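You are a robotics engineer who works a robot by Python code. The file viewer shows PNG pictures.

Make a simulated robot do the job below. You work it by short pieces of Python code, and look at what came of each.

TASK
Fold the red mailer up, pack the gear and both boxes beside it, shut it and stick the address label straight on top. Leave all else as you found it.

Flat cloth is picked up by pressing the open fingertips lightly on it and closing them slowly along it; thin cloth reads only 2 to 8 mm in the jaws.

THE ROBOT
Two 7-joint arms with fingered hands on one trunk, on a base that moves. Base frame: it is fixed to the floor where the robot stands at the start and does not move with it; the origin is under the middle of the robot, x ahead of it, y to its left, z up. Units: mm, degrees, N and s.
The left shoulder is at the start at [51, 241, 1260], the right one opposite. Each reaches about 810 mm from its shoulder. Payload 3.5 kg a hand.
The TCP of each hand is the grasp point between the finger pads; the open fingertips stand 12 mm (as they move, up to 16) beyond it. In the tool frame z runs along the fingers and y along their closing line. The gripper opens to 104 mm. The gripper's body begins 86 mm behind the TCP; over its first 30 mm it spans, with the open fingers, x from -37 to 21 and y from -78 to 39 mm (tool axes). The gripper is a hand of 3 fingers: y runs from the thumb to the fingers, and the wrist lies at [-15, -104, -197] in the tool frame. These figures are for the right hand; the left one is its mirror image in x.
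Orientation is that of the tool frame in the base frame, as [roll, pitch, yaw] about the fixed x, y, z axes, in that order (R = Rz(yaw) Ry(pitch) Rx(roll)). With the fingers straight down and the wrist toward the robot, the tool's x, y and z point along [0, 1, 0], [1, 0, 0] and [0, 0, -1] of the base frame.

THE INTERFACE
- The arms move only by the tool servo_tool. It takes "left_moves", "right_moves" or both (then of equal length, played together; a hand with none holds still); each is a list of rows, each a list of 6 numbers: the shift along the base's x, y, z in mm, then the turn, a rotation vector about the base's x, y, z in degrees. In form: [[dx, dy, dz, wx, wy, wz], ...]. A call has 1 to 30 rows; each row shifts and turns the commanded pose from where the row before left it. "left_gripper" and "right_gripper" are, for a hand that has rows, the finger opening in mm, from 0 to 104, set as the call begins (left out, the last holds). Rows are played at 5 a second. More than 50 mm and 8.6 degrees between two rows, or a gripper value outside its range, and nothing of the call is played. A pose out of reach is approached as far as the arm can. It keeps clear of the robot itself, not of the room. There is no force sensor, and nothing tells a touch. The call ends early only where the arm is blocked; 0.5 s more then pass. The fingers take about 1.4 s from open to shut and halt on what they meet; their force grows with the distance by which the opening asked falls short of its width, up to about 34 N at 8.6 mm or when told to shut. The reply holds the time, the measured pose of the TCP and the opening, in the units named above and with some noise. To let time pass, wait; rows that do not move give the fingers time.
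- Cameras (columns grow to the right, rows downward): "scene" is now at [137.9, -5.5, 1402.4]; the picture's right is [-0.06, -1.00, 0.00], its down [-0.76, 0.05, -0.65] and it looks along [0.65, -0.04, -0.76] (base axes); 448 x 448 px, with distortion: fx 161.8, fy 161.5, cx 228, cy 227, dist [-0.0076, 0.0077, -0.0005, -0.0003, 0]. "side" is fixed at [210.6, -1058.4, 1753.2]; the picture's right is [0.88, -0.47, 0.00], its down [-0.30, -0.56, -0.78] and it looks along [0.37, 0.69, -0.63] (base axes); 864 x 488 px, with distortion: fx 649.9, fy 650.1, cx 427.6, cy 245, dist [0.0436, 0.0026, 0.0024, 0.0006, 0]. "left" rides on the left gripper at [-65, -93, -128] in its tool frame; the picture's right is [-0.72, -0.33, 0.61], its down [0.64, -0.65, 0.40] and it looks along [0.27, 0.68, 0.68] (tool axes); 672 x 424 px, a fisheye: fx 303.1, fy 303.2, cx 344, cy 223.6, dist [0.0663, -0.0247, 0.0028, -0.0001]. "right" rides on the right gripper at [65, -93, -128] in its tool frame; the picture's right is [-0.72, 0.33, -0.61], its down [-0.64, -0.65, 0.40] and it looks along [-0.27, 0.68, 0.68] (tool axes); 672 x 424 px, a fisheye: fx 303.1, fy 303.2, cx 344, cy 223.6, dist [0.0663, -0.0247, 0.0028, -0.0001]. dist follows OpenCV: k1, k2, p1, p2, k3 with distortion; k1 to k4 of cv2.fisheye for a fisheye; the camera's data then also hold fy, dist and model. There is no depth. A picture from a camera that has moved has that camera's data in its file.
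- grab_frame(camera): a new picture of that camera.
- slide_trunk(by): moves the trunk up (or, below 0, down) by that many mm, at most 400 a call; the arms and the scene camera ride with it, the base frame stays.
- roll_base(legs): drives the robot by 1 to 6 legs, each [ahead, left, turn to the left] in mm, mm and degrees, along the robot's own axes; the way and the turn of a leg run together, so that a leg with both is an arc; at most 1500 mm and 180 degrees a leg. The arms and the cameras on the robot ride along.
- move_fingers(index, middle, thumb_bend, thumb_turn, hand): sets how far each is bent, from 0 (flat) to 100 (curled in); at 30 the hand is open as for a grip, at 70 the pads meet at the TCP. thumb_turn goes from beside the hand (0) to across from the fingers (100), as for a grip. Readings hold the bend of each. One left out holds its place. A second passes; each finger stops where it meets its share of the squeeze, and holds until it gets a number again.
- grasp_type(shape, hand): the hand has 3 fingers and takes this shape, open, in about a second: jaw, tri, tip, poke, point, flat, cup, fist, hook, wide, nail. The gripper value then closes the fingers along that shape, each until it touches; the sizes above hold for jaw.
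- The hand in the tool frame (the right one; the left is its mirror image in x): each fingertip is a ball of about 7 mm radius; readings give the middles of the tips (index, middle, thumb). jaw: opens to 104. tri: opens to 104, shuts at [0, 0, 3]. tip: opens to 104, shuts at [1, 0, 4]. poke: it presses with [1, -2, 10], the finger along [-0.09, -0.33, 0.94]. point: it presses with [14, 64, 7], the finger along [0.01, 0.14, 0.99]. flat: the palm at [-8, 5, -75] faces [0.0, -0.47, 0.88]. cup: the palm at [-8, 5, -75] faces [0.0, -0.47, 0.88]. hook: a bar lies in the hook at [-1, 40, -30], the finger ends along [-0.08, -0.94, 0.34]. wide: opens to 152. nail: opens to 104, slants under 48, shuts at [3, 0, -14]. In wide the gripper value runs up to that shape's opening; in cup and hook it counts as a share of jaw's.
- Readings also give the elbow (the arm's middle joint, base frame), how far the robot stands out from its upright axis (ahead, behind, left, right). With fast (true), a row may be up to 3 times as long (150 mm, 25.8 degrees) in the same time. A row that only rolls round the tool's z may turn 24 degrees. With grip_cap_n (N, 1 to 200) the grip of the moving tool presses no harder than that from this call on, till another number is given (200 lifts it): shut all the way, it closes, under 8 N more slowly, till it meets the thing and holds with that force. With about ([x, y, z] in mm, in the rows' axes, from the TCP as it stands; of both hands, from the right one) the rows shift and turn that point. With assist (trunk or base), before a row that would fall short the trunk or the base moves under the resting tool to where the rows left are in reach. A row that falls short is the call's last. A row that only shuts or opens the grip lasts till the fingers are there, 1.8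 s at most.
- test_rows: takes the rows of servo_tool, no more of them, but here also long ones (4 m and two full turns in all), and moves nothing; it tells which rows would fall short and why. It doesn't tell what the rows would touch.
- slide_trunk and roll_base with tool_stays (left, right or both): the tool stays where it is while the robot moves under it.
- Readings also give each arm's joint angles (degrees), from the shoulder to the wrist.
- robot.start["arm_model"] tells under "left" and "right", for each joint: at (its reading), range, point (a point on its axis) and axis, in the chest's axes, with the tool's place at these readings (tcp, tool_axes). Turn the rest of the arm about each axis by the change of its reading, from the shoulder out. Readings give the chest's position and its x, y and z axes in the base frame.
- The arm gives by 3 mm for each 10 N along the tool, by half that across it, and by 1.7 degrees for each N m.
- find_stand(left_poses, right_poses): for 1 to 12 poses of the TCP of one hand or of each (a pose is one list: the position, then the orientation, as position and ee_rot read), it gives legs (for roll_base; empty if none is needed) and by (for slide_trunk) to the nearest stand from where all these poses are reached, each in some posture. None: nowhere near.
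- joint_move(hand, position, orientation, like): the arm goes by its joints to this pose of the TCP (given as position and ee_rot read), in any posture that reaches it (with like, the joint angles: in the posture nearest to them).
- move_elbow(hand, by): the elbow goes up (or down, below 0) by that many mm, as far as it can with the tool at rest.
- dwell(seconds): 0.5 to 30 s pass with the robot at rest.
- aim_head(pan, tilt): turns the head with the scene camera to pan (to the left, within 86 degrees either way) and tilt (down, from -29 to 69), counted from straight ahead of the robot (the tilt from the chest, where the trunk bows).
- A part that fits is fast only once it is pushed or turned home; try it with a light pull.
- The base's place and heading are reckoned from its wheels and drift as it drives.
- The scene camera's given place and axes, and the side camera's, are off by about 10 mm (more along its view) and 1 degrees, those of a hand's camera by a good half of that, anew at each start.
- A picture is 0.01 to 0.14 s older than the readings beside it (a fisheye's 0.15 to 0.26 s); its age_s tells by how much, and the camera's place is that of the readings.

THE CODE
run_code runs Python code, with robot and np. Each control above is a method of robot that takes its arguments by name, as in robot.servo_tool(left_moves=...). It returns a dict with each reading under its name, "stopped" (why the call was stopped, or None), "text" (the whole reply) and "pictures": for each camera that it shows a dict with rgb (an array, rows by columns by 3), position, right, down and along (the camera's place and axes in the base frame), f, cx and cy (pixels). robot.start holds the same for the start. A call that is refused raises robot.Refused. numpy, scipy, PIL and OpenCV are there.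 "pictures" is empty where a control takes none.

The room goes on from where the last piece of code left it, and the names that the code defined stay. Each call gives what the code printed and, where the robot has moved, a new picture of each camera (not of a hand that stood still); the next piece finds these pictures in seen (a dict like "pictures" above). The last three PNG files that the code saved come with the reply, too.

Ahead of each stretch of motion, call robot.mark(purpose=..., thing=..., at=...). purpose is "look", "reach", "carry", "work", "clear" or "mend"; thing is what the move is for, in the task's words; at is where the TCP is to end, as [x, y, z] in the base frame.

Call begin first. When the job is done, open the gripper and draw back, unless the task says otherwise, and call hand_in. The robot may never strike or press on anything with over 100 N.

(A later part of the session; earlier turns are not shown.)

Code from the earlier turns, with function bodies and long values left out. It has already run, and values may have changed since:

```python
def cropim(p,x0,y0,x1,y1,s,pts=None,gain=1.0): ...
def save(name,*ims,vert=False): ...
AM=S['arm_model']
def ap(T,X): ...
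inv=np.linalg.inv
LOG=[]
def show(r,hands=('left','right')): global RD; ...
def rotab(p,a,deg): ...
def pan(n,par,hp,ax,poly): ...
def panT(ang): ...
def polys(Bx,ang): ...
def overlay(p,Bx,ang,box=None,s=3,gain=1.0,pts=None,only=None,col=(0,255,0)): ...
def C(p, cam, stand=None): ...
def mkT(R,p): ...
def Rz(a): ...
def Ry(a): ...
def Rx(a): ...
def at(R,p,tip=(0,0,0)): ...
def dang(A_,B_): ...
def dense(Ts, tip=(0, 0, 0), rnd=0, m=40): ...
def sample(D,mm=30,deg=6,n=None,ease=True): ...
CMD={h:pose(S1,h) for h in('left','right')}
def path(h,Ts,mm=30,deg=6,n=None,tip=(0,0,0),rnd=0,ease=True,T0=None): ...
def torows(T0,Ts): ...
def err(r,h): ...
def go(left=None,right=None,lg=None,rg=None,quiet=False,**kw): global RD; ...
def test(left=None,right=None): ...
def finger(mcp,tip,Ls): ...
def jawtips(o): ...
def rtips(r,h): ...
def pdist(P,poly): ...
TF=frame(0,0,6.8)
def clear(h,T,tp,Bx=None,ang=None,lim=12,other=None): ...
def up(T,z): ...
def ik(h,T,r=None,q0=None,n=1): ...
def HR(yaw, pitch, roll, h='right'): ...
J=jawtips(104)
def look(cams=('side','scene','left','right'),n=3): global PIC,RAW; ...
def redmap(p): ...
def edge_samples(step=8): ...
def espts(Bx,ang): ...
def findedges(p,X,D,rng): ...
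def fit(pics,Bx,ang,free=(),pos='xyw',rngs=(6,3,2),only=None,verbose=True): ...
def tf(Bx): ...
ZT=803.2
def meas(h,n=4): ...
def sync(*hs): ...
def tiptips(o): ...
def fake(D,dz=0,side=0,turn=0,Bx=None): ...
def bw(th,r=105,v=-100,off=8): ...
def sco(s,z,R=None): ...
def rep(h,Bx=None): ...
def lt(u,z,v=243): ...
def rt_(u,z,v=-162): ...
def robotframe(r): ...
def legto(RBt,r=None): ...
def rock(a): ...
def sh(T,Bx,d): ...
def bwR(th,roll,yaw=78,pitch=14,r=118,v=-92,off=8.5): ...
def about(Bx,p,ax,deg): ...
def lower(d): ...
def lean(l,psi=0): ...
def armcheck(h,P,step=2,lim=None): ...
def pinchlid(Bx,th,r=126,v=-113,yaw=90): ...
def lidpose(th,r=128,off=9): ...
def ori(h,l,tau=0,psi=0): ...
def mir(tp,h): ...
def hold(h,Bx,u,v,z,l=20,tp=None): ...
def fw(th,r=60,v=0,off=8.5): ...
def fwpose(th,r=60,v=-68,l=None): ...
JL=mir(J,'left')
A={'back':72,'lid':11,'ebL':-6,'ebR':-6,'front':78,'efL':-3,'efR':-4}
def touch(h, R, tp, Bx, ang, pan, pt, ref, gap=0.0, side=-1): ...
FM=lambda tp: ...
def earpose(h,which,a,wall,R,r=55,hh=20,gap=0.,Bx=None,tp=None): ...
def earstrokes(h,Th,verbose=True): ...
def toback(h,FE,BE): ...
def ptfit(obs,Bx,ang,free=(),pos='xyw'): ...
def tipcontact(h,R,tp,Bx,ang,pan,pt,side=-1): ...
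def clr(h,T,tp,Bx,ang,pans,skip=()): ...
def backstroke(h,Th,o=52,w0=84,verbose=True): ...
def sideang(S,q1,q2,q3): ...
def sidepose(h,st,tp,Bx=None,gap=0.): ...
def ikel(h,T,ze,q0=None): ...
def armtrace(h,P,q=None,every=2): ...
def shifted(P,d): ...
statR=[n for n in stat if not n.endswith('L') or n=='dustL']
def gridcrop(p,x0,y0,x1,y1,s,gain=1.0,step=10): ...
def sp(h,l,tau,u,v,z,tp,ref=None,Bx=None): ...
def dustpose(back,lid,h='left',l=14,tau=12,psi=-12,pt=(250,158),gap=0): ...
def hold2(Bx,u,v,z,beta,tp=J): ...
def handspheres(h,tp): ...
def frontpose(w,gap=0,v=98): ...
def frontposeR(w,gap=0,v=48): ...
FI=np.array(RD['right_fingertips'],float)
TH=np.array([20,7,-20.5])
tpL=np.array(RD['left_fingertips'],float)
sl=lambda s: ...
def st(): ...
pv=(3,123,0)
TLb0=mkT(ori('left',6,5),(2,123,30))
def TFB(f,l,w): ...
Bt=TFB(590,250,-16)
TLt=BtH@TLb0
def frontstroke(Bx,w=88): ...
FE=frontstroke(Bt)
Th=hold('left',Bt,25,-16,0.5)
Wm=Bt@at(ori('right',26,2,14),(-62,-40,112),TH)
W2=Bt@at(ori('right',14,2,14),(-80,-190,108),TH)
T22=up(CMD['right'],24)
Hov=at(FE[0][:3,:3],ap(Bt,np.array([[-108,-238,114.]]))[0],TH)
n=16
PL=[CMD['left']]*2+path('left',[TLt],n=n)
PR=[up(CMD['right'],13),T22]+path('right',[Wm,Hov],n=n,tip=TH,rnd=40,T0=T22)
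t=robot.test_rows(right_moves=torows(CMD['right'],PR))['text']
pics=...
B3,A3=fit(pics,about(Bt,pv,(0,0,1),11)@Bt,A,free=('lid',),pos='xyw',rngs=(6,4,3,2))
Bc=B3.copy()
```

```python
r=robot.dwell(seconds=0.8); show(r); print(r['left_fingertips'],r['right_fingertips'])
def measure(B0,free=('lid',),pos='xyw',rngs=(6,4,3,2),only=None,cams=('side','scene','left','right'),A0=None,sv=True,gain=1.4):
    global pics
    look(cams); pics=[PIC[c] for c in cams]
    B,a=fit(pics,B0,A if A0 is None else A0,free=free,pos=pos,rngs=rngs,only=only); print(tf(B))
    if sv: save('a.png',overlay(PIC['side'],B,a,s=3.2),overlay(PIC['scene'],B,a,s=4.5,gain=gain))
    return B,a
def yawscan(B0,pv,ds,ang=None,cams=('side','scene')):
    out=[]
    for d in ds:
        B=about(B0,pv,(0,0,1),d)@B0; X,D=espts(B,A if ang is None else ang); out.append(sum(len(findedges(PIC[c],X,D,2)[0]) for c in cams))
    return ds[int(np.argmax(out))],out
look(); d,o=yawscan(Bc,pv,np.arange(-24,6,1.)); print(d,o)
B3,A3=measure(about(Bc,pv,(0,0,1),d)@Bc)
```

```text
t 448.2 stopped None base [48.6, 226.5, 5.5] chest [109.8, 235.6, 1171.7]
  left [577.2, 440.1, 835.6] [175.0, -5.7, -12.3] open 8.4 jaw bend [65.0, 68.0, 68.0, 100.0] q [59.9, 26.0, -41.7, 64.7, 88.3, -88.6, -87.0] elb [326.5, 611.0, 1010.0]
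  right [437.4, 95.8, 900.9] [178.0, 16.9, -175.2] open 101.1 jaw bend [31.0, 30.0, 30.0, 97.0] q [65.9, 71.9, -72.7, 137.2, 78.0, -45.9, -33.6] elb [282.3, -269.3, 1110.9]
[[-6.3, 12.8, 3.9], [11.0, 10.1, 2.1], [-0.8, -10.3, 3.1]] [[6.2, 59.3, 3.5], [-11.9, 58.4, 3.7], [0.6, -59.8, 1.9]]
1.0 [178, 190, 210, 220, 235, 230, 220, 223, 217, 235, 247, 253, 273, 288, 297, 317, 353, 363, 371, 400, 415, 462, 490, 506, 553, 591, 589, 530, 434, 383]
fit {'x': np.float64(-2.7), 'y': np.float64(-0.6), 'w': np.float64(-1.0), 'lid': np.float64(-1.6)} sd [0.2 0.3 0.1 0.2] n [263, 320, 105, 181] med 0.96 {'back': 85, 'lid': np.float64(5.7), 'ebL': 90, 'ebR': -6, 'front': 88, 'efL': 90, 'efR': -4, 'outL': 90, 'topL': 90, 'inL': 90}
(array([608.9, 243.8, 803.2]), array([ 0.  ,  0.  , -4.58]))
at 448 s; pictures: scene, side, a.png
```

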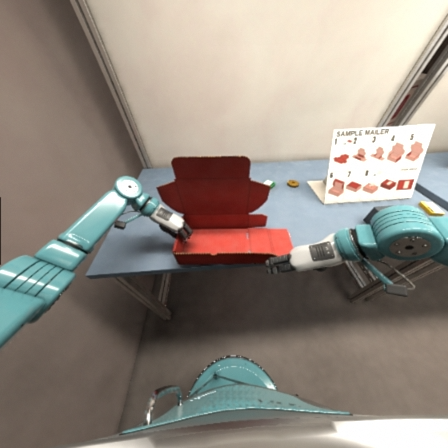

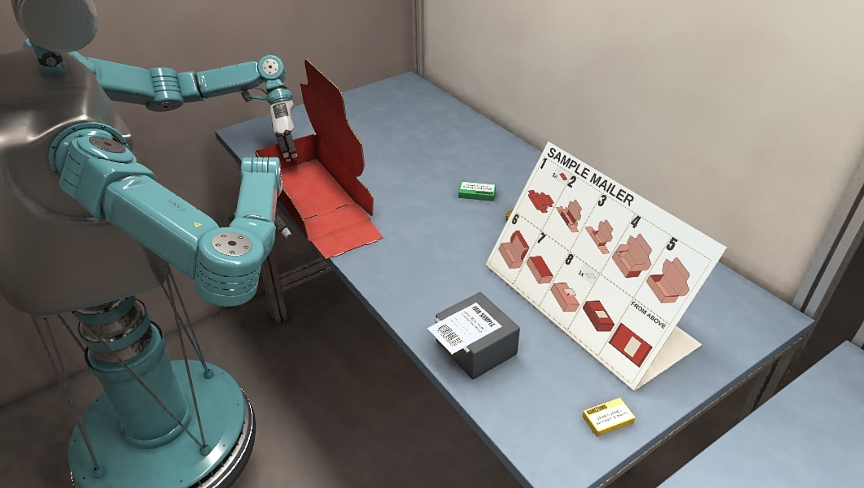

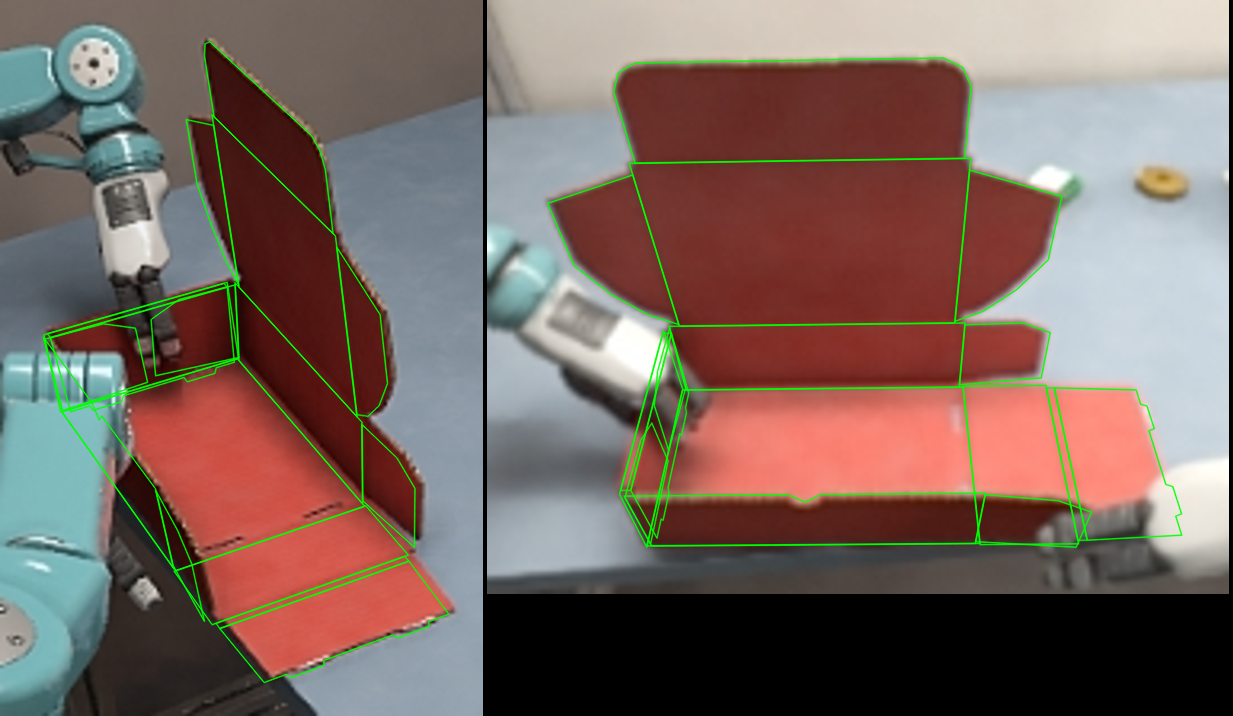

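```python
B4,A4=fit(pics,B3,A,free=('lid',),pos='xyzrpw',rngs=(4,3,2)); print(tf(B4))
for p in pics:
    B5,A5=fit([p],B4,A4,free=(),pos='xyw',rngs=(4,3,2),verbose=False); print(tf(B5))
save('a.png',overlay(PIC['side'],B4,A4,s=3.2),overlay(PIC['scene'],B4,A4,s=4.5,gain=1.4))
save('b.png',overlay(PIC['left'],B4,A4,box=(150,0,600,400),s=1.6,gain=1.4),overlay(PIC['right'],B4,A4,box=(200,100,560,424),s=2,gain=1.4))
```

```text
fit {'x': np.float64(-0.2), 'y': np.float64(0.7), 'z': np.float64(0.8), 'r': np.float64(0.4), 'p': np.float64(0.0), 'w': np.float64(0.2), 'lid': np.float64(-1.5)} sd [0.3 0.3 0.2 0.1 0.2 0.1 0.2] n [271, 324, 108, 181] med 0.92 {'back': 85, 'lid': np.float64(5.8), 'ebL': 90, 'ebR': -6, 'front': 88, 'efL': 90, 'efR': -4, 'outL': 90, 'topL': 90, 'inL': 90}
(array([608.7, 244.6, 804. ]), array([ 0.42,  0.02, -4.41]))
(array([613.2, 245.1, 804. ]), array([ 0.42,  0.02, -4.38]))
(array([608.8, 244. , 804. ]), array([ 0.42,  0.02, -4.26]))
(array([608.7, 244.5, 804. ]), array([ 0.42,  0.02, -4.65]))
(array([605.3, 243.9, 804. ]), array([ 0.42,  0.01, -3.63]))
at 448 s; pictures: a.png, b.png
```

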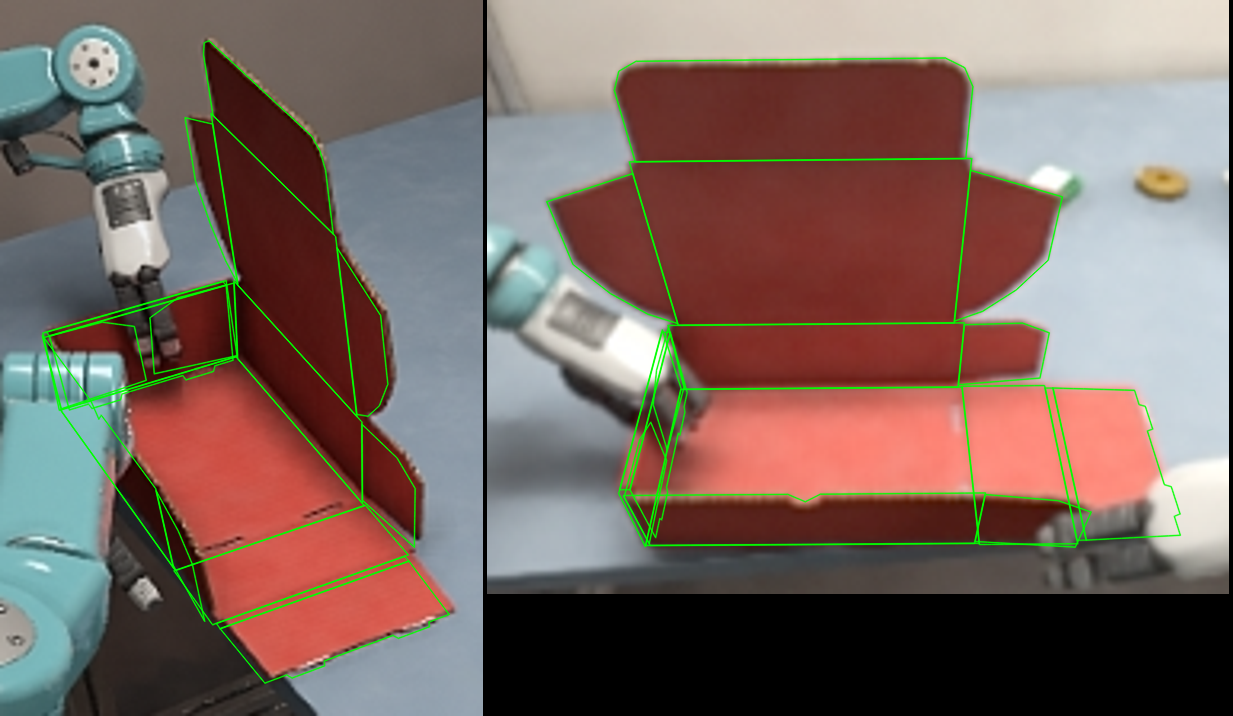

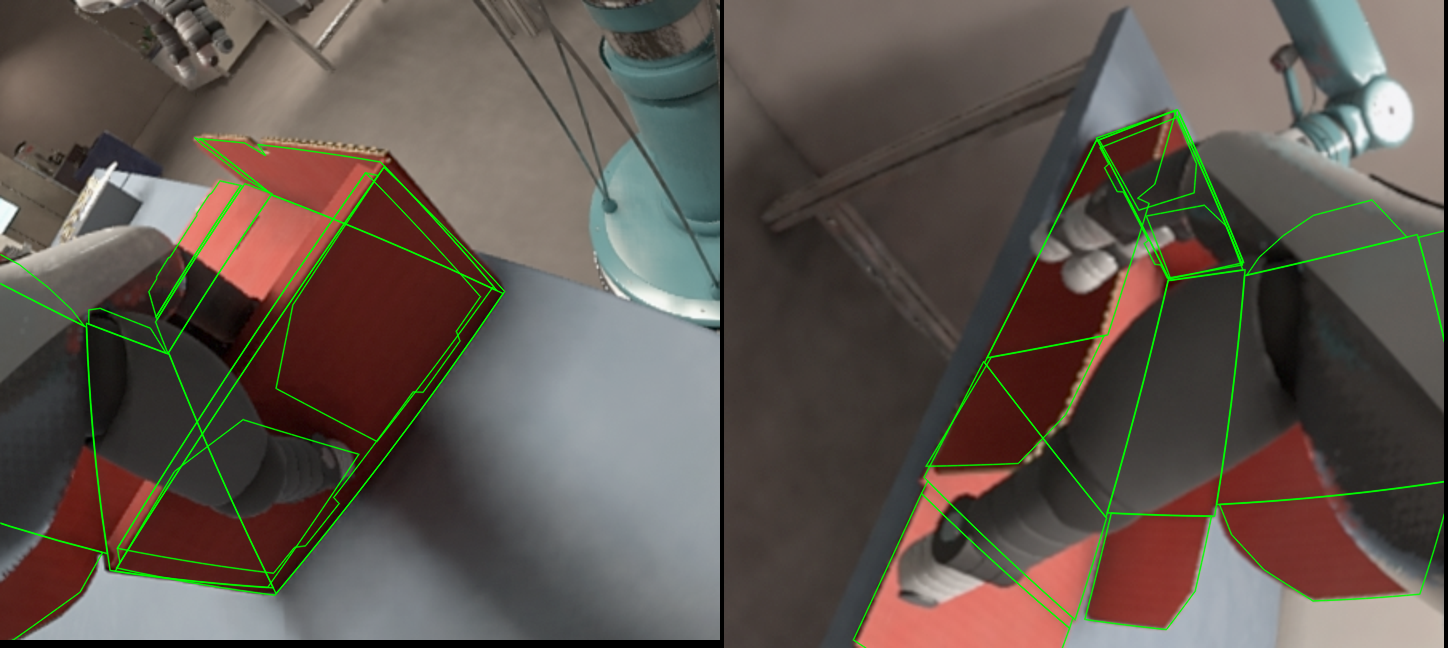

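```python
Bc=TFB(608,244.3,-4.3); A['lid']=7
pvl=(inv(Bc)@CMD['left'])[:3,3]; print(pvl)
M=about(Bc,pvl,(0,0,1),-10.5); M[:3,3]+=TF[:3,:3]@[-4,0,0]
Bt=M@Bc; TL1=M@CMD['left']; print(tf(Bt),ap(inv(TF)@Bt,np.array([[-48,-245,0.]])).round())
PL1=path('left',[TL1],deg=1.8)
Th=hold('left',Bt,25,-16,0.5); ThH=sh(Th,Bt,(-4,-4,62))
Wa=Bt@mkT(ori('left',13,3,8),(2,122,84)); Wb=sh(Th,Bt,(-12,30,98)); Wc=sh(Th,Bt,(-6,-6,88))
PL2=path('left',[up(TL1,12),Wa,Wb,Wc,ThH],mm=22,rnd=14,T0=TL1)
for T in PL2: print(ap(inv(Bt)@T,JL).round().tolist(),clear('left',T,JL,Bt,A,lim=12,other=(CMD['right'],J)))
armcheck('left',PL1+PL2+[Th])
print(clear('right',CMD['right'],J,Bt,A,lim=30))
```

```text
[  8.53652686 124.42413994  30.5       ]
(array([581.8, 249.6, 803.2]), array([  0. ,   0. , -14.8])) [[473.  25. 803.]]
[[-12.0, 69.0, 43.0], [4.0, 64.0, 45.0], [23.0, 181.0, 35.0]] {}
[[-12.0, 67.0, 62.0], [4.0, 63.0, 64.0], [18.0, 181.0, 56.0]] {}
[[-10.0, 61.0, 80.0], [6.0, 58.0, 83.0], [13.0, 177.0, 77.0]] {}
[[-2.0, 44.0, 89.0], [15.0, 41.0, 93.0], [15.0, 160.0, 87.0]] {}
[[7.0, 25.0, 95.0], [24.0, 24.0, 99.0], [18.0, 142.0, 94.0]] {}
[[14.0, 6.0, 96.0], [30.0, 5.0, 101.0], [21.0, 123.0, 96.0]] {}
[[18.0, -14.0, 90.0], [34.0, -15.0, 95.0], [24.0, 104.0, 90.0]] {}
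[[20.0, -21.0, 73.0], [36.0, -22.0, 78.0], [27.0, 97.0, 73.0]] {}
[[21.0, -20.0, 63.0], [37.0, -21.0, 68.0], [27.0, 97.0, 63.0]] {}
left elbow l 555.0 594.0 elbow z min 967.0 f there 367.0 wrist l 399.0 483.0 z min 996.0 ik err 0.0 q [ 50.  23. -44.  83.  73. -70. -77.]
{'efR': (25, 'index3')}
at 448 s; pictures: none, as the robot has not moved
```

```python
robot.mark(purpose='carry',thing='red mailer (turn it so the right panel overhangs)',at=[float(x) for x in TL1[:3,3]])
r=go(left=PL1+[TL1]*2); print(r['left_fingertips'])
look(); d,o=yawscan(Bt,pvl,np.arange(-20,12,1.)); print(d,o)
B3,A3=measure(about(Bt,pvl,(0,0,1),d)@Bt)
```

```text
t 450.5 stopped None base [48.6, 226.5, 5.5] chest [109.8, 235.6, 1171.8]
  left [572.3, 438.5, 835.6] [175.1, -5.7, -22.9] open 9.0 jaw bend [64.0, 68.0, 67.0, 100.0] q [63.5, 23.0, -43.8, 57.9, 89.2, -95.2, -97.2] elb [339.1, 601.3, 1019.0]
  err left [-1.6 -0.3  1.9] [ 0.2  0.2 -0.2]
  err right [ 0.2 -0.5 -2.4] [-0.1  0.1 -0. ]
[[-5.6, 14.1, 3.4], [11.0, 10.1, 2.1], [-0.8, -10.2, 3.3]]
8.0 [158, 167, 167, 172, 189, 203, 217, 225, 235, 252, 272, 298, 305, 309, 298, 297, 307, 314, 332, 342, 358, 377, 404, 434, 469, 507, 546, 590, 603, 554, 504, 435]
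fit {'x': np.float64(-2.0), 'y': np.float64(-0.9), 'w': np.float64(-0.5), 'lid': np.float64(-1.3)} sd [0.2 0.2 0.1 0.2] n [278, 337, 96, 194] med 0.89 {'back': 85, 'lid': np.float64(5.7), 'ebL': 90, 'ebR': -6, 'front': 88, 'efL': 90, 'efR': -4, 'outL': 90, 'topL': 90, 'inL': 90}
(array([596.5, 244.6, 803.2]), array([ 0. ,  0. , -7.3]))
at 450 s; pictures: scene, left, side, a.png
```

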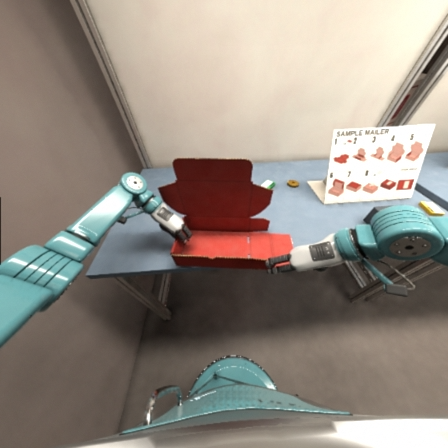

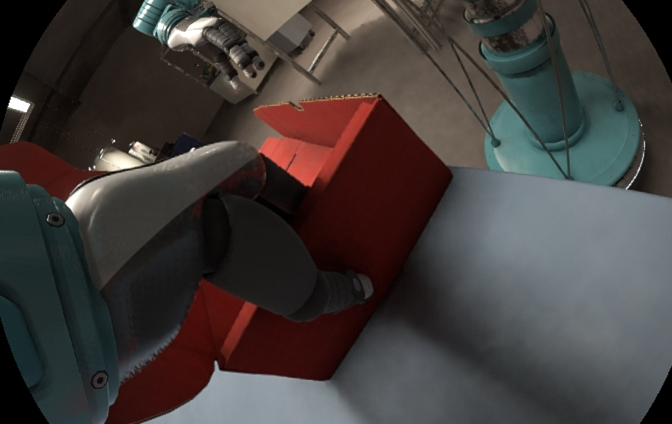

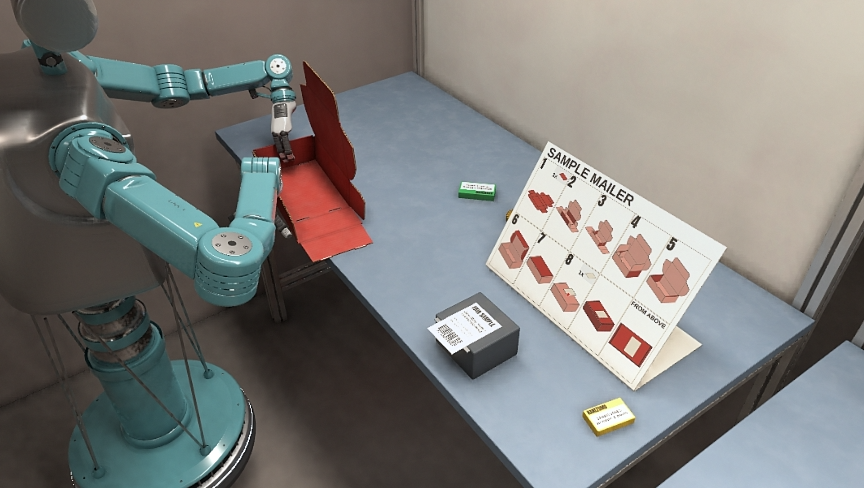

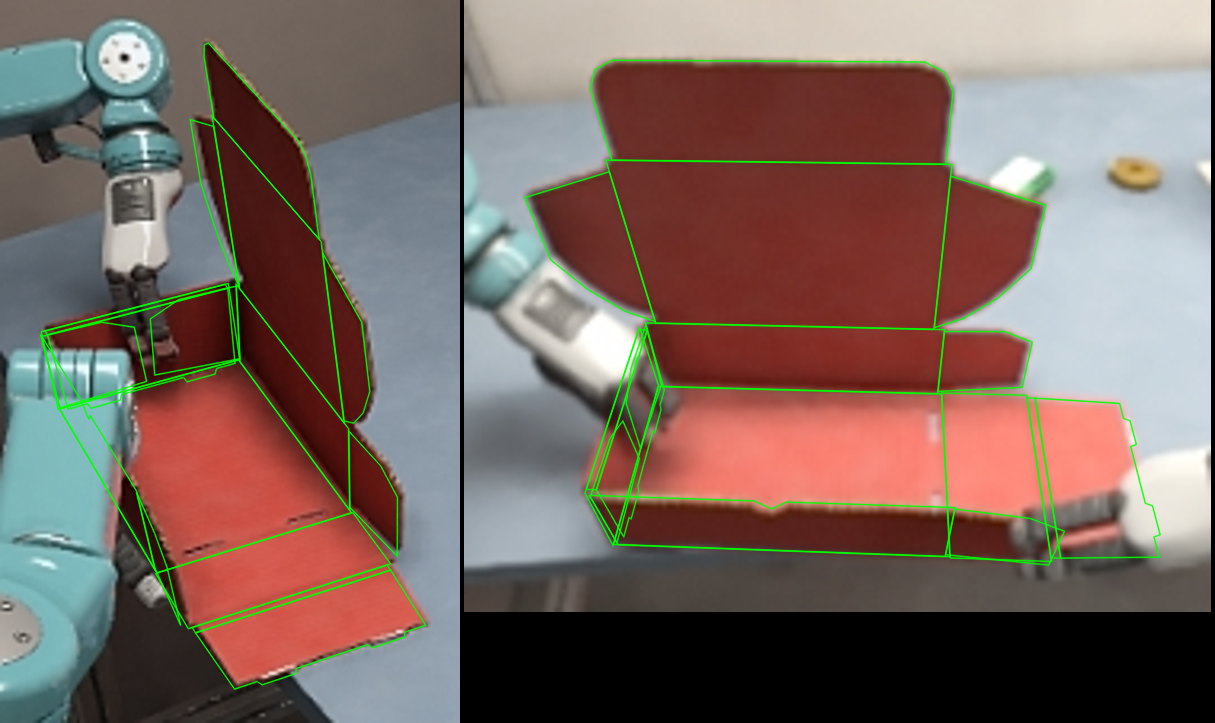

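```python
Bc=B3.copy()
T=up(CMD['left'],2.2); T2=T.copy(); T2[:3,3]+=TF[:3,:3]@[-14,0,0]
P=[T]+path('left',[T2],mm=4,T0=T)+[T2]*2
robot.mark(purpose='carry',thing='red mailer (so the right panel overhangs)',at=[float(x) for x in T2[:3,3]])
r=go(left=P); print(r['left_fingertips'])
Bt=Bc.copy(); Bt[:3,3]+=TF[:3,:3]@[-14,0,0]
look(); d,o=yawscan(Bt,pvl,np.arange(-30,8,1.)); print(d,o)
B3,A3=measure(about(Bt,pvl,(0,0,1),d)@Bt); print(ap(inv(TF)@B3,np.array([[-48,-245,0.]])).round())
```

```text
t 452.6 stopped None base [48.6, 226.6, 5.5] chest [109.8, 235.6, 1171.7]
  left [561.9, 437.5, 835.8] [175.1, -5.6, -23.0] open 9.1 jaw bend [65.0, 67.0, 67.0, 100.0] q [61.2, 24.9, -43.2, 63.6, 89.5, -94.9, -94.3] elb [333.4, 608.4, 1010.9]
  err left [ 1.9  0.4 -0.1] [ 0.2  0.3 -0.3]
  err right [ 0.2 -0.5 -2.3] [ 0. -0.  0.]
[[-6.5, 13.0, 4.6], [11.1, 11.1, 3.7], [0.6, -10.8, 3.5]]
-5.0 [170, 179, 188, 194, 203, 203, 208, 224, 234, 248, 268, 275, 290, 312, 342, 376, 394, 417, 429, 432, 430, 447, 458, 513, 498, 554, 523, 485, 473, 450, 436, 406, 388, 342, 332, 313, 301, 284]
fit {'x': np.float64(2.4), 'y': np.float64(0.9), 'w': np.float64(-0.4), 'lid': np.float64(-1.1)} sd [0.2 0.3 0.1 0.2] n [279, 324, 93, 166] med 0.81 {'back': 85, 'lid': np.float64(5.9), 'ebL': 90, 'ebR': -6, 'front': 88, 'efL': 90, 'efR': -4, 'outL': 90, 'topL': 90, 'inL': 90}
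(array([574.5, 247.5, 803.2]), array([  0.  ,   0.  , -12.69]))
[[474.  19. 803.]]
at 453 s; pictures: scene, left, side, a.png
```

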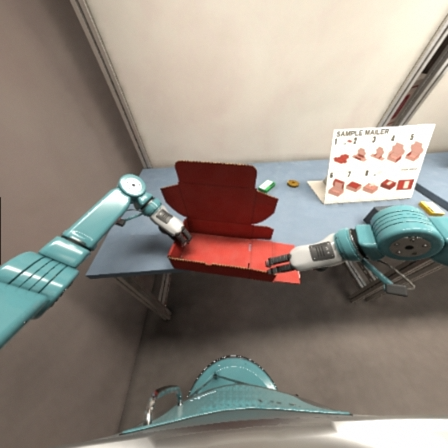

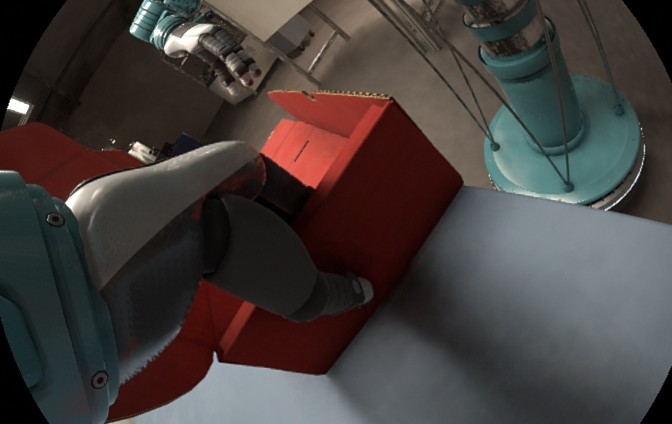

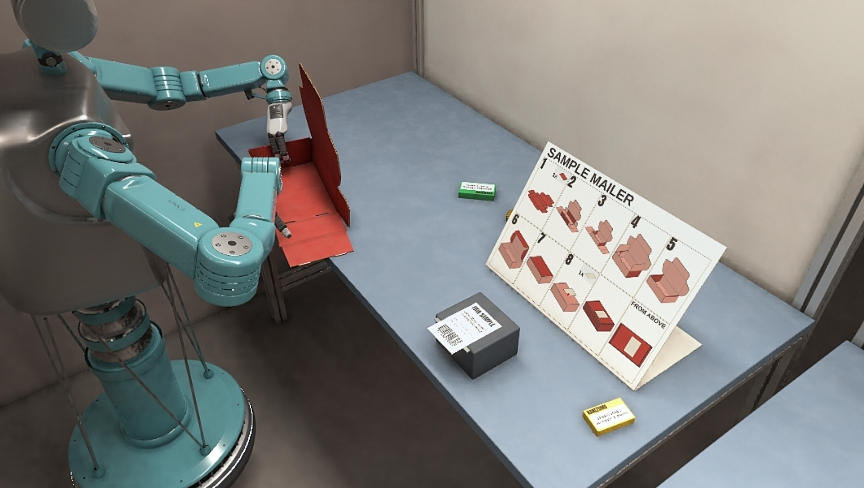

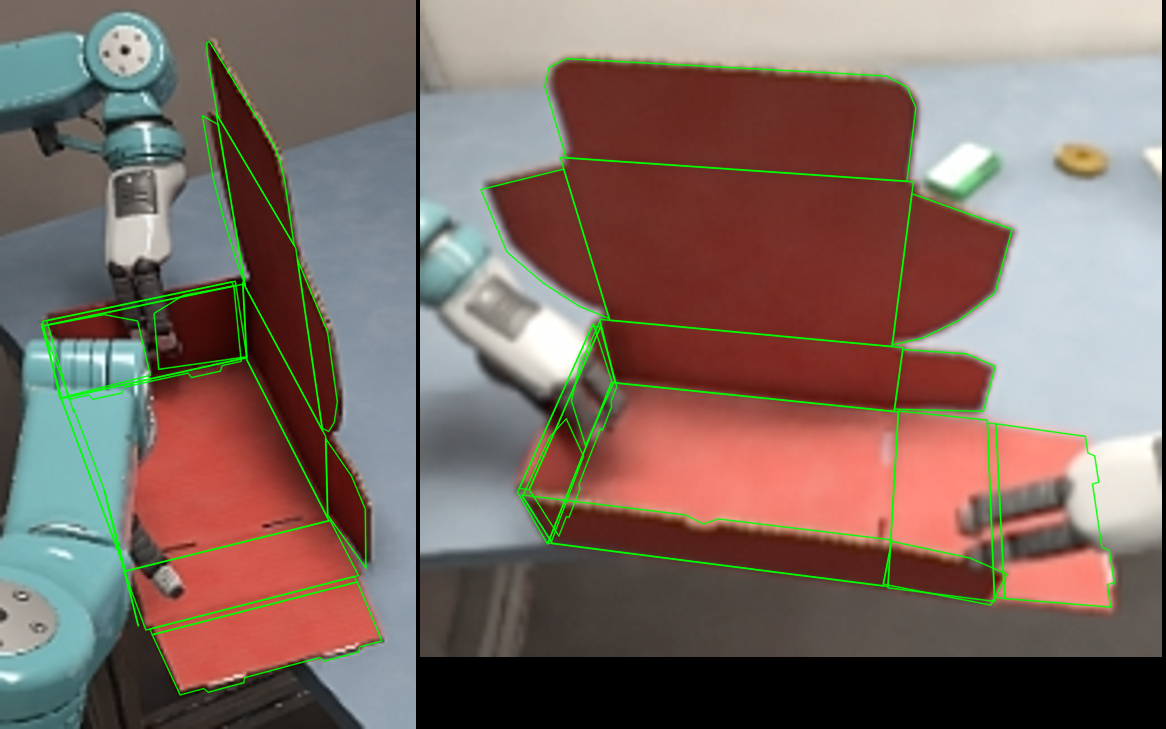

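```python
Bc=B3.copy(); TL1=CMD['left']
Th=hold('left',Bc,25,-16,0.5); ThH=sh(Th,Bc,(-6,-4,50))
Wa=Bc@mkT(ori('left',13,3,8),(2,122,84)); Wb=sh(Th,Bc,(-14,30,98)); Wc=sh(Th,Bc,(-10,-6,88))
PL2=[TL1]+path('left',[up(TL1,12),Wa,Wb,Wc,ThH],mm=22,rnd=14,T0=TL1)
FE=frontstroke(Bc); Hov=sh(FE[0],Bc,(-18,-8,20))
PR=path('right',[sh(Hov,Bc,(0,0,42)),Hov],n=len(PL2),rnd=12)
ok=True
for T,R_ in zip(PL2,PR):
    c=clear('left',T,JL,Bc,A,lim=12,other=(R_,J)); c2=clear('right',R_,J,Bc,A,lim=12); print(ap(inv(Bc)@R_,J).round().tolist(),c,c2)
    if any(v[0]<4 for v in list(c.values())+list(c2.values())): ok=False
armcheck('left',PL2+[Th]); armtrace('right',PR+FE,every=4)
t=robot.test_rows(right_moves=torows(CMD['right'],PR+FE))['text']; print(t[:200],ok)
if ok and t.startswith('every'):
    robot.mark(purpose='reach',thing='red mailer (hold its floor)',at=[float(x) for x in ThH[:3,3]])
    r=go(left=PL2,right=PR,lg=104,rg=104,grip_cap_n=200)
    B3,A3=measure(Bc,rngs=(5,3,2))
    save('b.png',cropim(PIC['left'],150,0,672,424,1.8,gain=1.6))
```

```text
[[-100.0, -173.0, 95.0], [-84.0, -169.0, 100.0], [-71.0, -287.0, 94.0]] {} {}
[[-106.0, -178.0, 93.0], [-90.0, -173.0, 97.0], [-75.0, -291.0, 91.0]] {} {}
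[[-111.0, -183.0, 90.0], [-95.0, -178.0, 94.0], [-79.0, -296.0, 89.0]] {} {}
[[-116.0, -187.0, 86.0], [-100.0, -182.0, 91.0], [-82.0, -300.0, 85.0]] {} {}
[[-119.0, -190.0, 81.0], [-103.0, -185.0, 85.0], [-85.0, -302.0, 80.0]] {} {}
[[-121.0, -191.0, 74.0], [-105.0, -186.0, 79.0], [-86.0, -303.0, 73.0]] {} {}
[[-121.0, -191.0, 67.0], [-105.0, -186.0, 72.0], [-86.0, -303.0, 66.0]] {} {}
[[-121.0, -191.0, 60.0], [-105.0, -186.0, 65.0], [-86.0, -303.0, 59.0]] {} {}
[[-121.0, -191.0, 54.0], [-105.0, -186.0, 58.0], [-86.0, -303.0, 52.0]] {} {}
[[-121.0, -191.0, 47.0], [-105.0, -186.0, 51.0], [-86.0, -303.0, 46.0]] {} {}
[[-121.0, -191.0, 43.0], [-105.0, -186.0, 48.0], [-86.0, -303.0, 42.0]] {} {}
left elbow l 561.0 602.0 elbow z min 962.0 f there 360.0 wrist l 398.0 480.0 z min 996.0 ik err 0.0 q [ 48.  24. -43.  87.  70. -69. -73.]
0 elb [ 245. -302. 1112.] wr [ 397.  -68. 1091.] q [ 66.  73. -73. 138.  78. -46. -34.] 0.0
4 elb [ 225. -309. 1119.] wr [ 383.  -82. 1077.] q [ 63.  77. -74. 139.  80. -42. -41.] 0.0
8 elb [ 226. -307. 1110.] wr [ 382.  -83. 1049.] q [ 60.  76. -77. 137.  77. -39. -43.] 0.0
12 elb [ 244. -298. 1091.] wr [ 413.  -87. 1016.] q [ 58.  71. -78. 127.  78. -35. -48.] 0.0
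16 elb [ 280. -267. 1051.] wr [ 436.  -39. 1008.] q [ 55.  59. -73. 123.  57. -37. -22.] 0.0
18 elb [ 293. -251. 1034.] wr [ 436.  -12. 1005.] q [ 54.  54. -72. 123.  51. -39. -18.] 0.0
every row is in reach
right fingertips at the last pose, as now bent (base frame): [[494.0, 223.0, 832.0], [510.0, 222.0, 837.0], [493.0, 105.0, 819.0]] True
t 455.9 stopped None base [48.6, 226.6, 5.5] chest [107.7, 234.6, 1171.4]
  left [568.8, 349.7, 877.9] [-177.6, -21.3, -6.8] open 101.8 jaw bend [30.0, 30.0, 27.0, 99.0] q [54.9, 26.8, -45.8, 96.7, 69.3, -74.4, -60.9] elb [311.0, 617.3, 991.3]
  right [415.4, 79.5, 849.0] [177.9, 17.2, -171.8] open 101.1 jaw bend [31.0, 30.0, 30.0, 97.0] q [57.9, 74.9, -77.0, 135.2, 75.6, -38.0, -44.1] elb [263.4, -277.4, 1105.3]
  err left [-0.1  0.  20.2] [ 3.4 -1.7  0.4]
  err right [ 0.3  0.6 -0.6] [ 0.1 -0.2  0.1]
fit {'x': np.float64(3.2), 'y': np.float64(3.7), 'w': np.float64(-3.2), 'lid': np.float64(2.4)} sd [0.3 0.4 0.1 0.2] n [284, 245, 26, 75] med 0.72 {'back': 85, 'lid': np.float64(9.4), 'ebL': 90, 'ebR': -6, 'front': 88, 'efL': 90, 'efR': -4, 'outL': 90, 'topL': 90, 'inL': 90}
(array([578.4, 250.4, 803.2]), array([  0.  ,   0.  , -15.85]))
at 456 s; pictures: scene, right, left, side, a.png, b.png
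```

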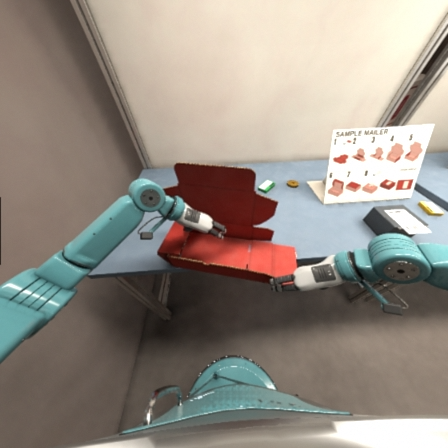

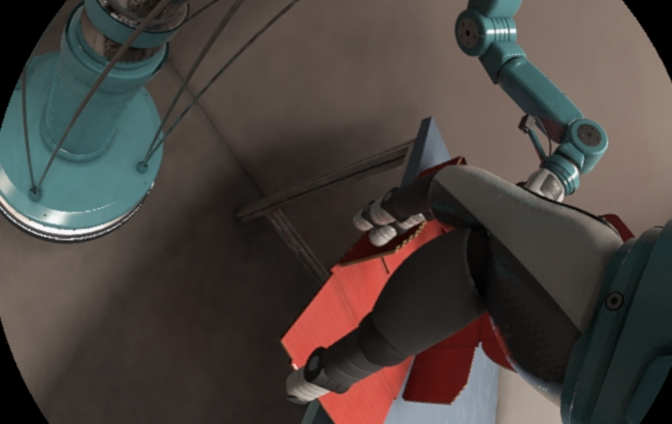

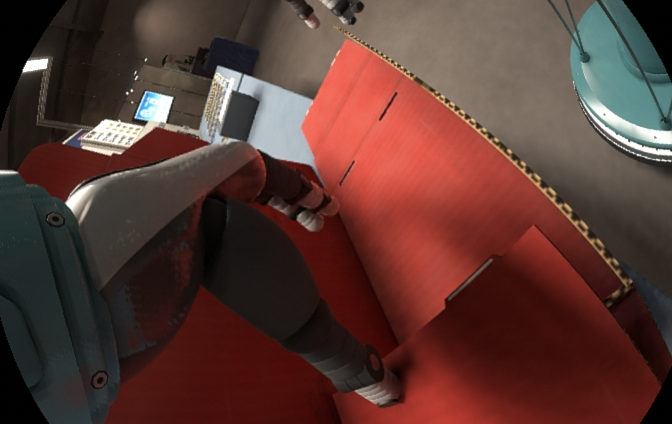

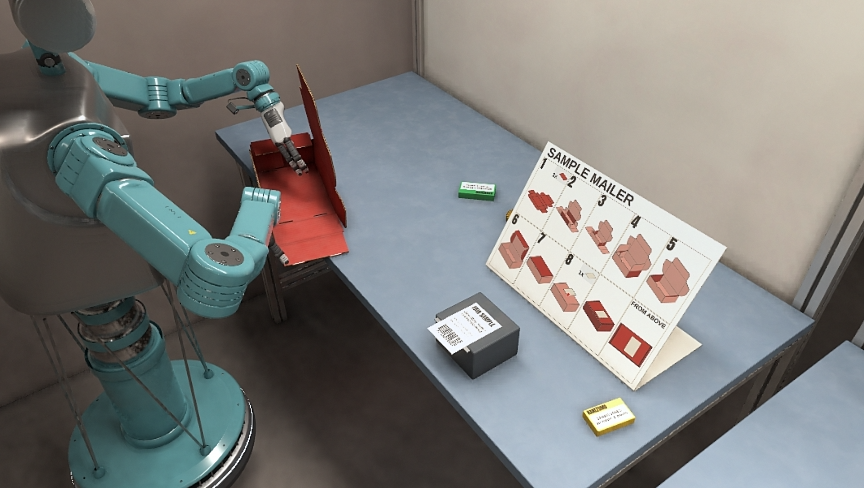

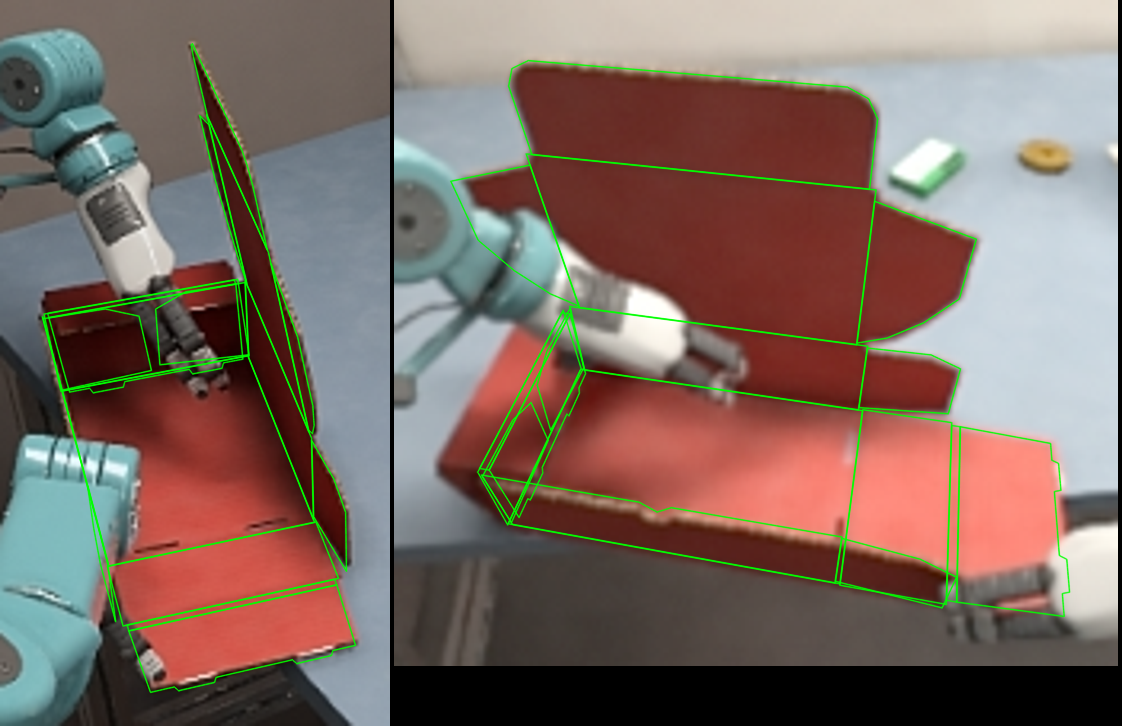

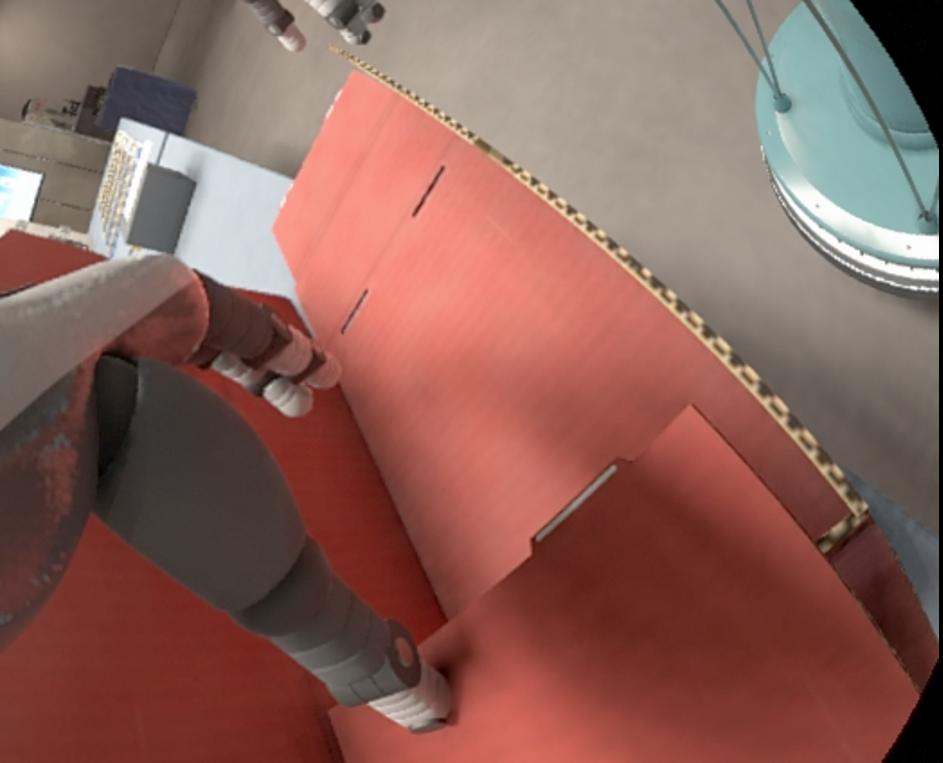

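```python
robot.mark(purpose='mend',thing='red mailer (left wall sprang open)',at=[float(x) for x in up(CMD['left'],22)[:3,3]])
r=go(left=[up(CMD['left'],12),up(CMD['left'],21),up(CMD['left'],21)],lg=104)
print([ (l['clock'],x) for l in LOG for x in l['text'].split('\n') if 'click' in x.lower() or 'hear' in x.lower() or 'sound' in x.lower()])
print(set(k for l in LOG for k in l))
print(r['left_fingertips'])
look(n=4)
save('a.png',cropim(PIC['left'],150,0,672,424,1.8,gain=1.6))
save('b.png',gridcrop(PIC['scene'],145,195,245,285,7,gain=1.5),gridcrop(PIC['side'],235,110,335,200,7,gain=1.8))
```

```text
t 457.0 stopped None base [48.6, 226.5, 5.5] chest [109.3, 234.7, 1171.9]
  left [568.6, 349.3, 888.6] [-179.4, -20.3, -6.9] open 97.7 jaw bend [30.0, 30.0, 32.0, 92.0] q [56.0, 26.6, -44.7, 96.0, 72.2, -75.8, -61.3] elb [312.9, 613.4, 995.6]
  err left [-0.3 -0.4  9.9] [ 1.8 -0.5 -0.3]
  err right [0.7 0.6 0.2] [ 0.  -0.2 -0. ]
[]
{'right_elbow', 'chest axes', 'left_position', 'left_opening', 'left_bend', 'right_ee_rot', 'stands out', 'clock', 'right_opening', 'right_position', 'text', 'left_ee_rot', 'trunk travel left (down, up)', 'right_joint angles', "right joints allow a turn about the tool's z of", 'left_elbow', 'right_fingertips', 'stopped', 'head pan, tilt', "left joints allow a turn about the tool's z of", 'robot x, y, heading', 'right_shape', 'right_bend', 'left_shape', 'left_joint angles', 'chest position', 'left_fingertips'}
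[[-6.1, 59.3, 2.2], [11.3, 58.7, 4.3], [-8.3, -52.6, 4.2]]
at 458 s; pictures: scene, left, side, a.png, b.png
```

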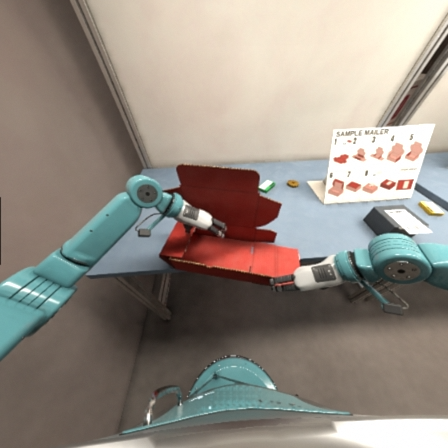

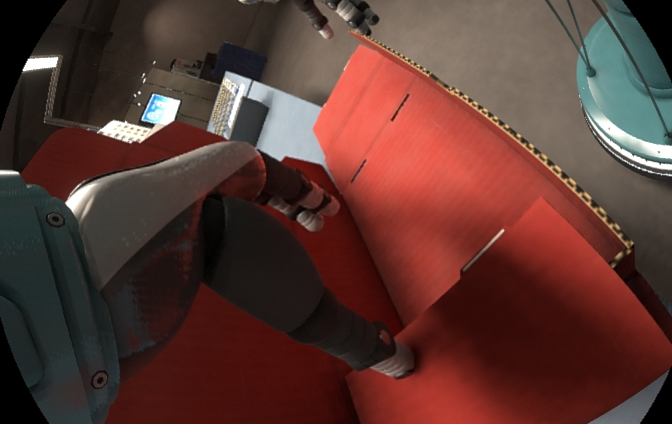

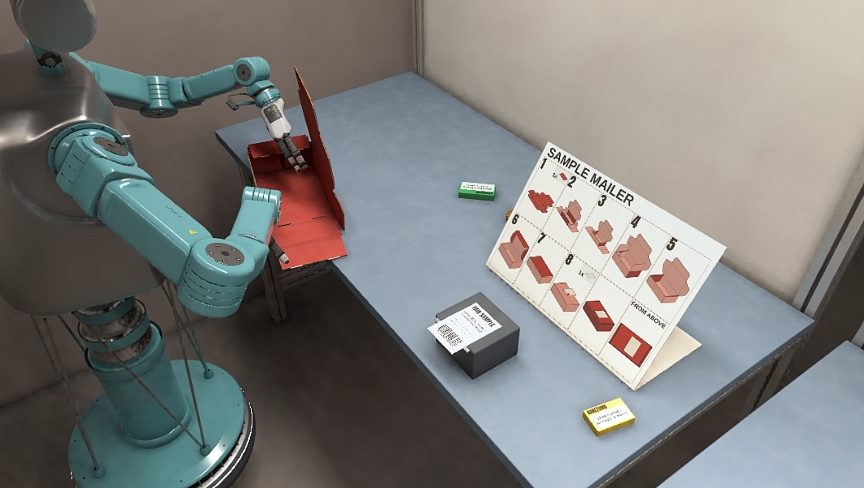

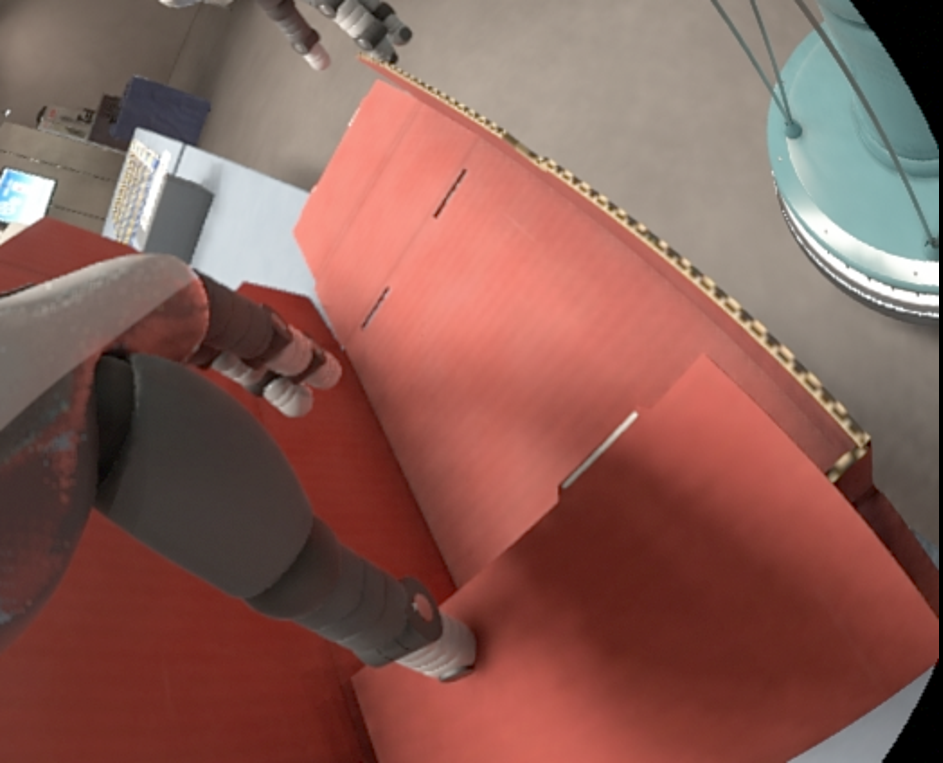

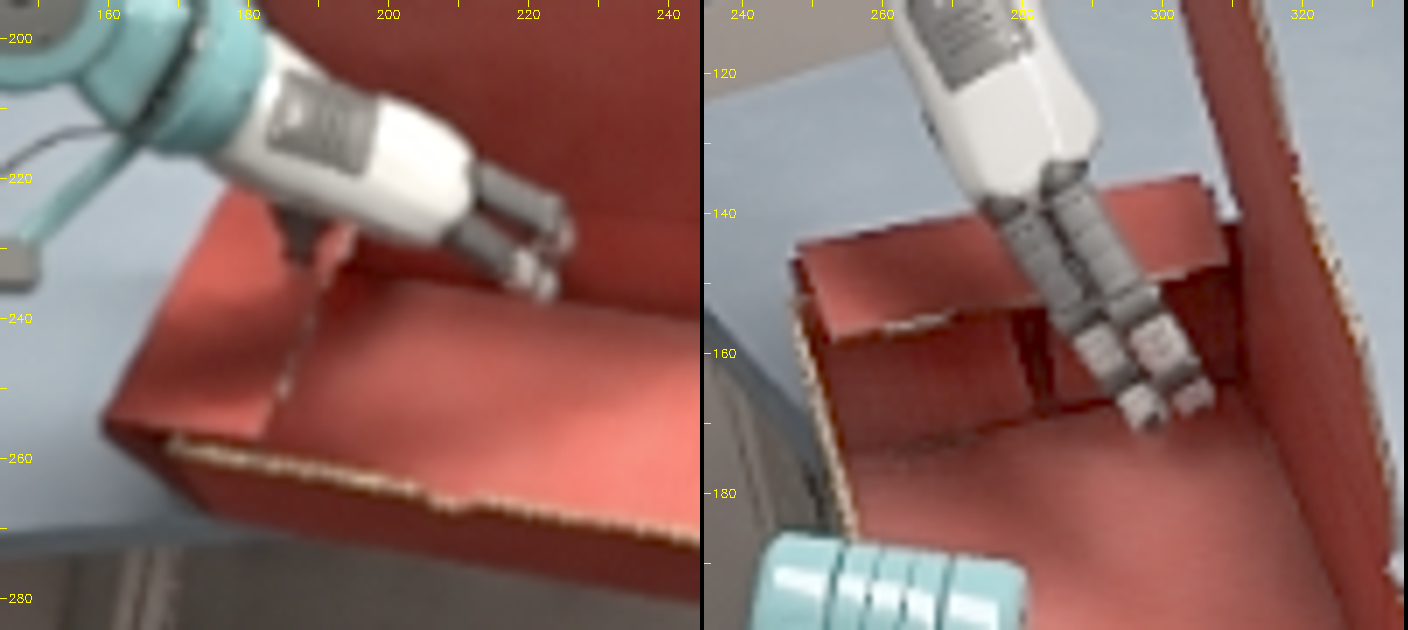

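```python
r=go(left=[up(CMD['left'],8),up(CMD['left'],14),up(CMD['left'],14),up(CMD['left'],14)],lg=104); print(r['left_fingertips'])
A.update(outL=66,topL=40,inL=70,efL=86,ebL=86)
look(n=6); pics=[PIC[c] for c in ('side','scene','left','right')]
d,o=yawscan(B3,(20,0,0),np.arange(-8,4,1.)); print(d,o)
B3,A3=fit(pics,about(B3,(20,0,0),(0,0,1),d)@B3,A,free=('lid','front','back'),pos='xyw',rngs=(5,3,2),only=statR+['front','efR','ebR']); print(tf(B3))
save('a.png',overlay(PIC['side'],B3,A3,s=3.2),overlay(PIC['scene'],B3,A3,s=4.5,gain=1.4))
save('b.png',overlay(PIC['left'],B3,A3,box=(250,0,672,424),s=2.2,gain=1.5))
save('c.png',overlay(PIC['right'],B3,A3,box=(260,180,520,424),s=3.5,gain=1.5))
```

```text
t 459.3 stopped None base [48.6, 226.5, 5.5] chest [108.6, 235.8, 1171.9]
  left [568.5, 347.6, 895.3] [178.8, -19.8, -6.0] open 95.7 jaw bend [30.0, 30.0, 35.0, 97.0] q [55.9, 26.9, -43.7, 96.3, 73.8, -76.0, -60.9] elb [311.9, 615.3, 994.0]
  err left [-0.4 -2.1  2.6] [ 0.2  0.2 -0. ]
  err right [ 1.2  0.7 -0. ] [ 0.  -0.1 -0. ]
[[-6.1, 59.3, 2.2], [11.3, 58.7, 4.3], [-1.2, -59.5, 1.3]]
0.0 [367, 394, 422, 420, 434, 457, 488, 502, 510, 470, 463, 456]
fit {'x': np.float64(-7.9), 'y': np.float64(-9.6), 'w': np.float64(0.1), 'lid': np.float64(6.4), 'front': np.float64(1.5), 'back': np.float64(-3.6)} sd [0.4 0.5 0.1 0.9 0.4 0.7] n [274, 191, 35, 82] med 0.55 {'back': np.float64(81.4), 'lid': np.float64(13.4), 'ebL': 86, 'ebR': -6, 'front': np.float64(89.5), 'efL': 86, 'efR': -4, 'outL': 66, 'topL': 40, 'inL': 70}
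(array([568.1, 243.3, 803.2]), array([  0.  ,   0.  , -15.71]))
at 475 s; pictures: scene, left, side, a.png, b.png, c.png
```

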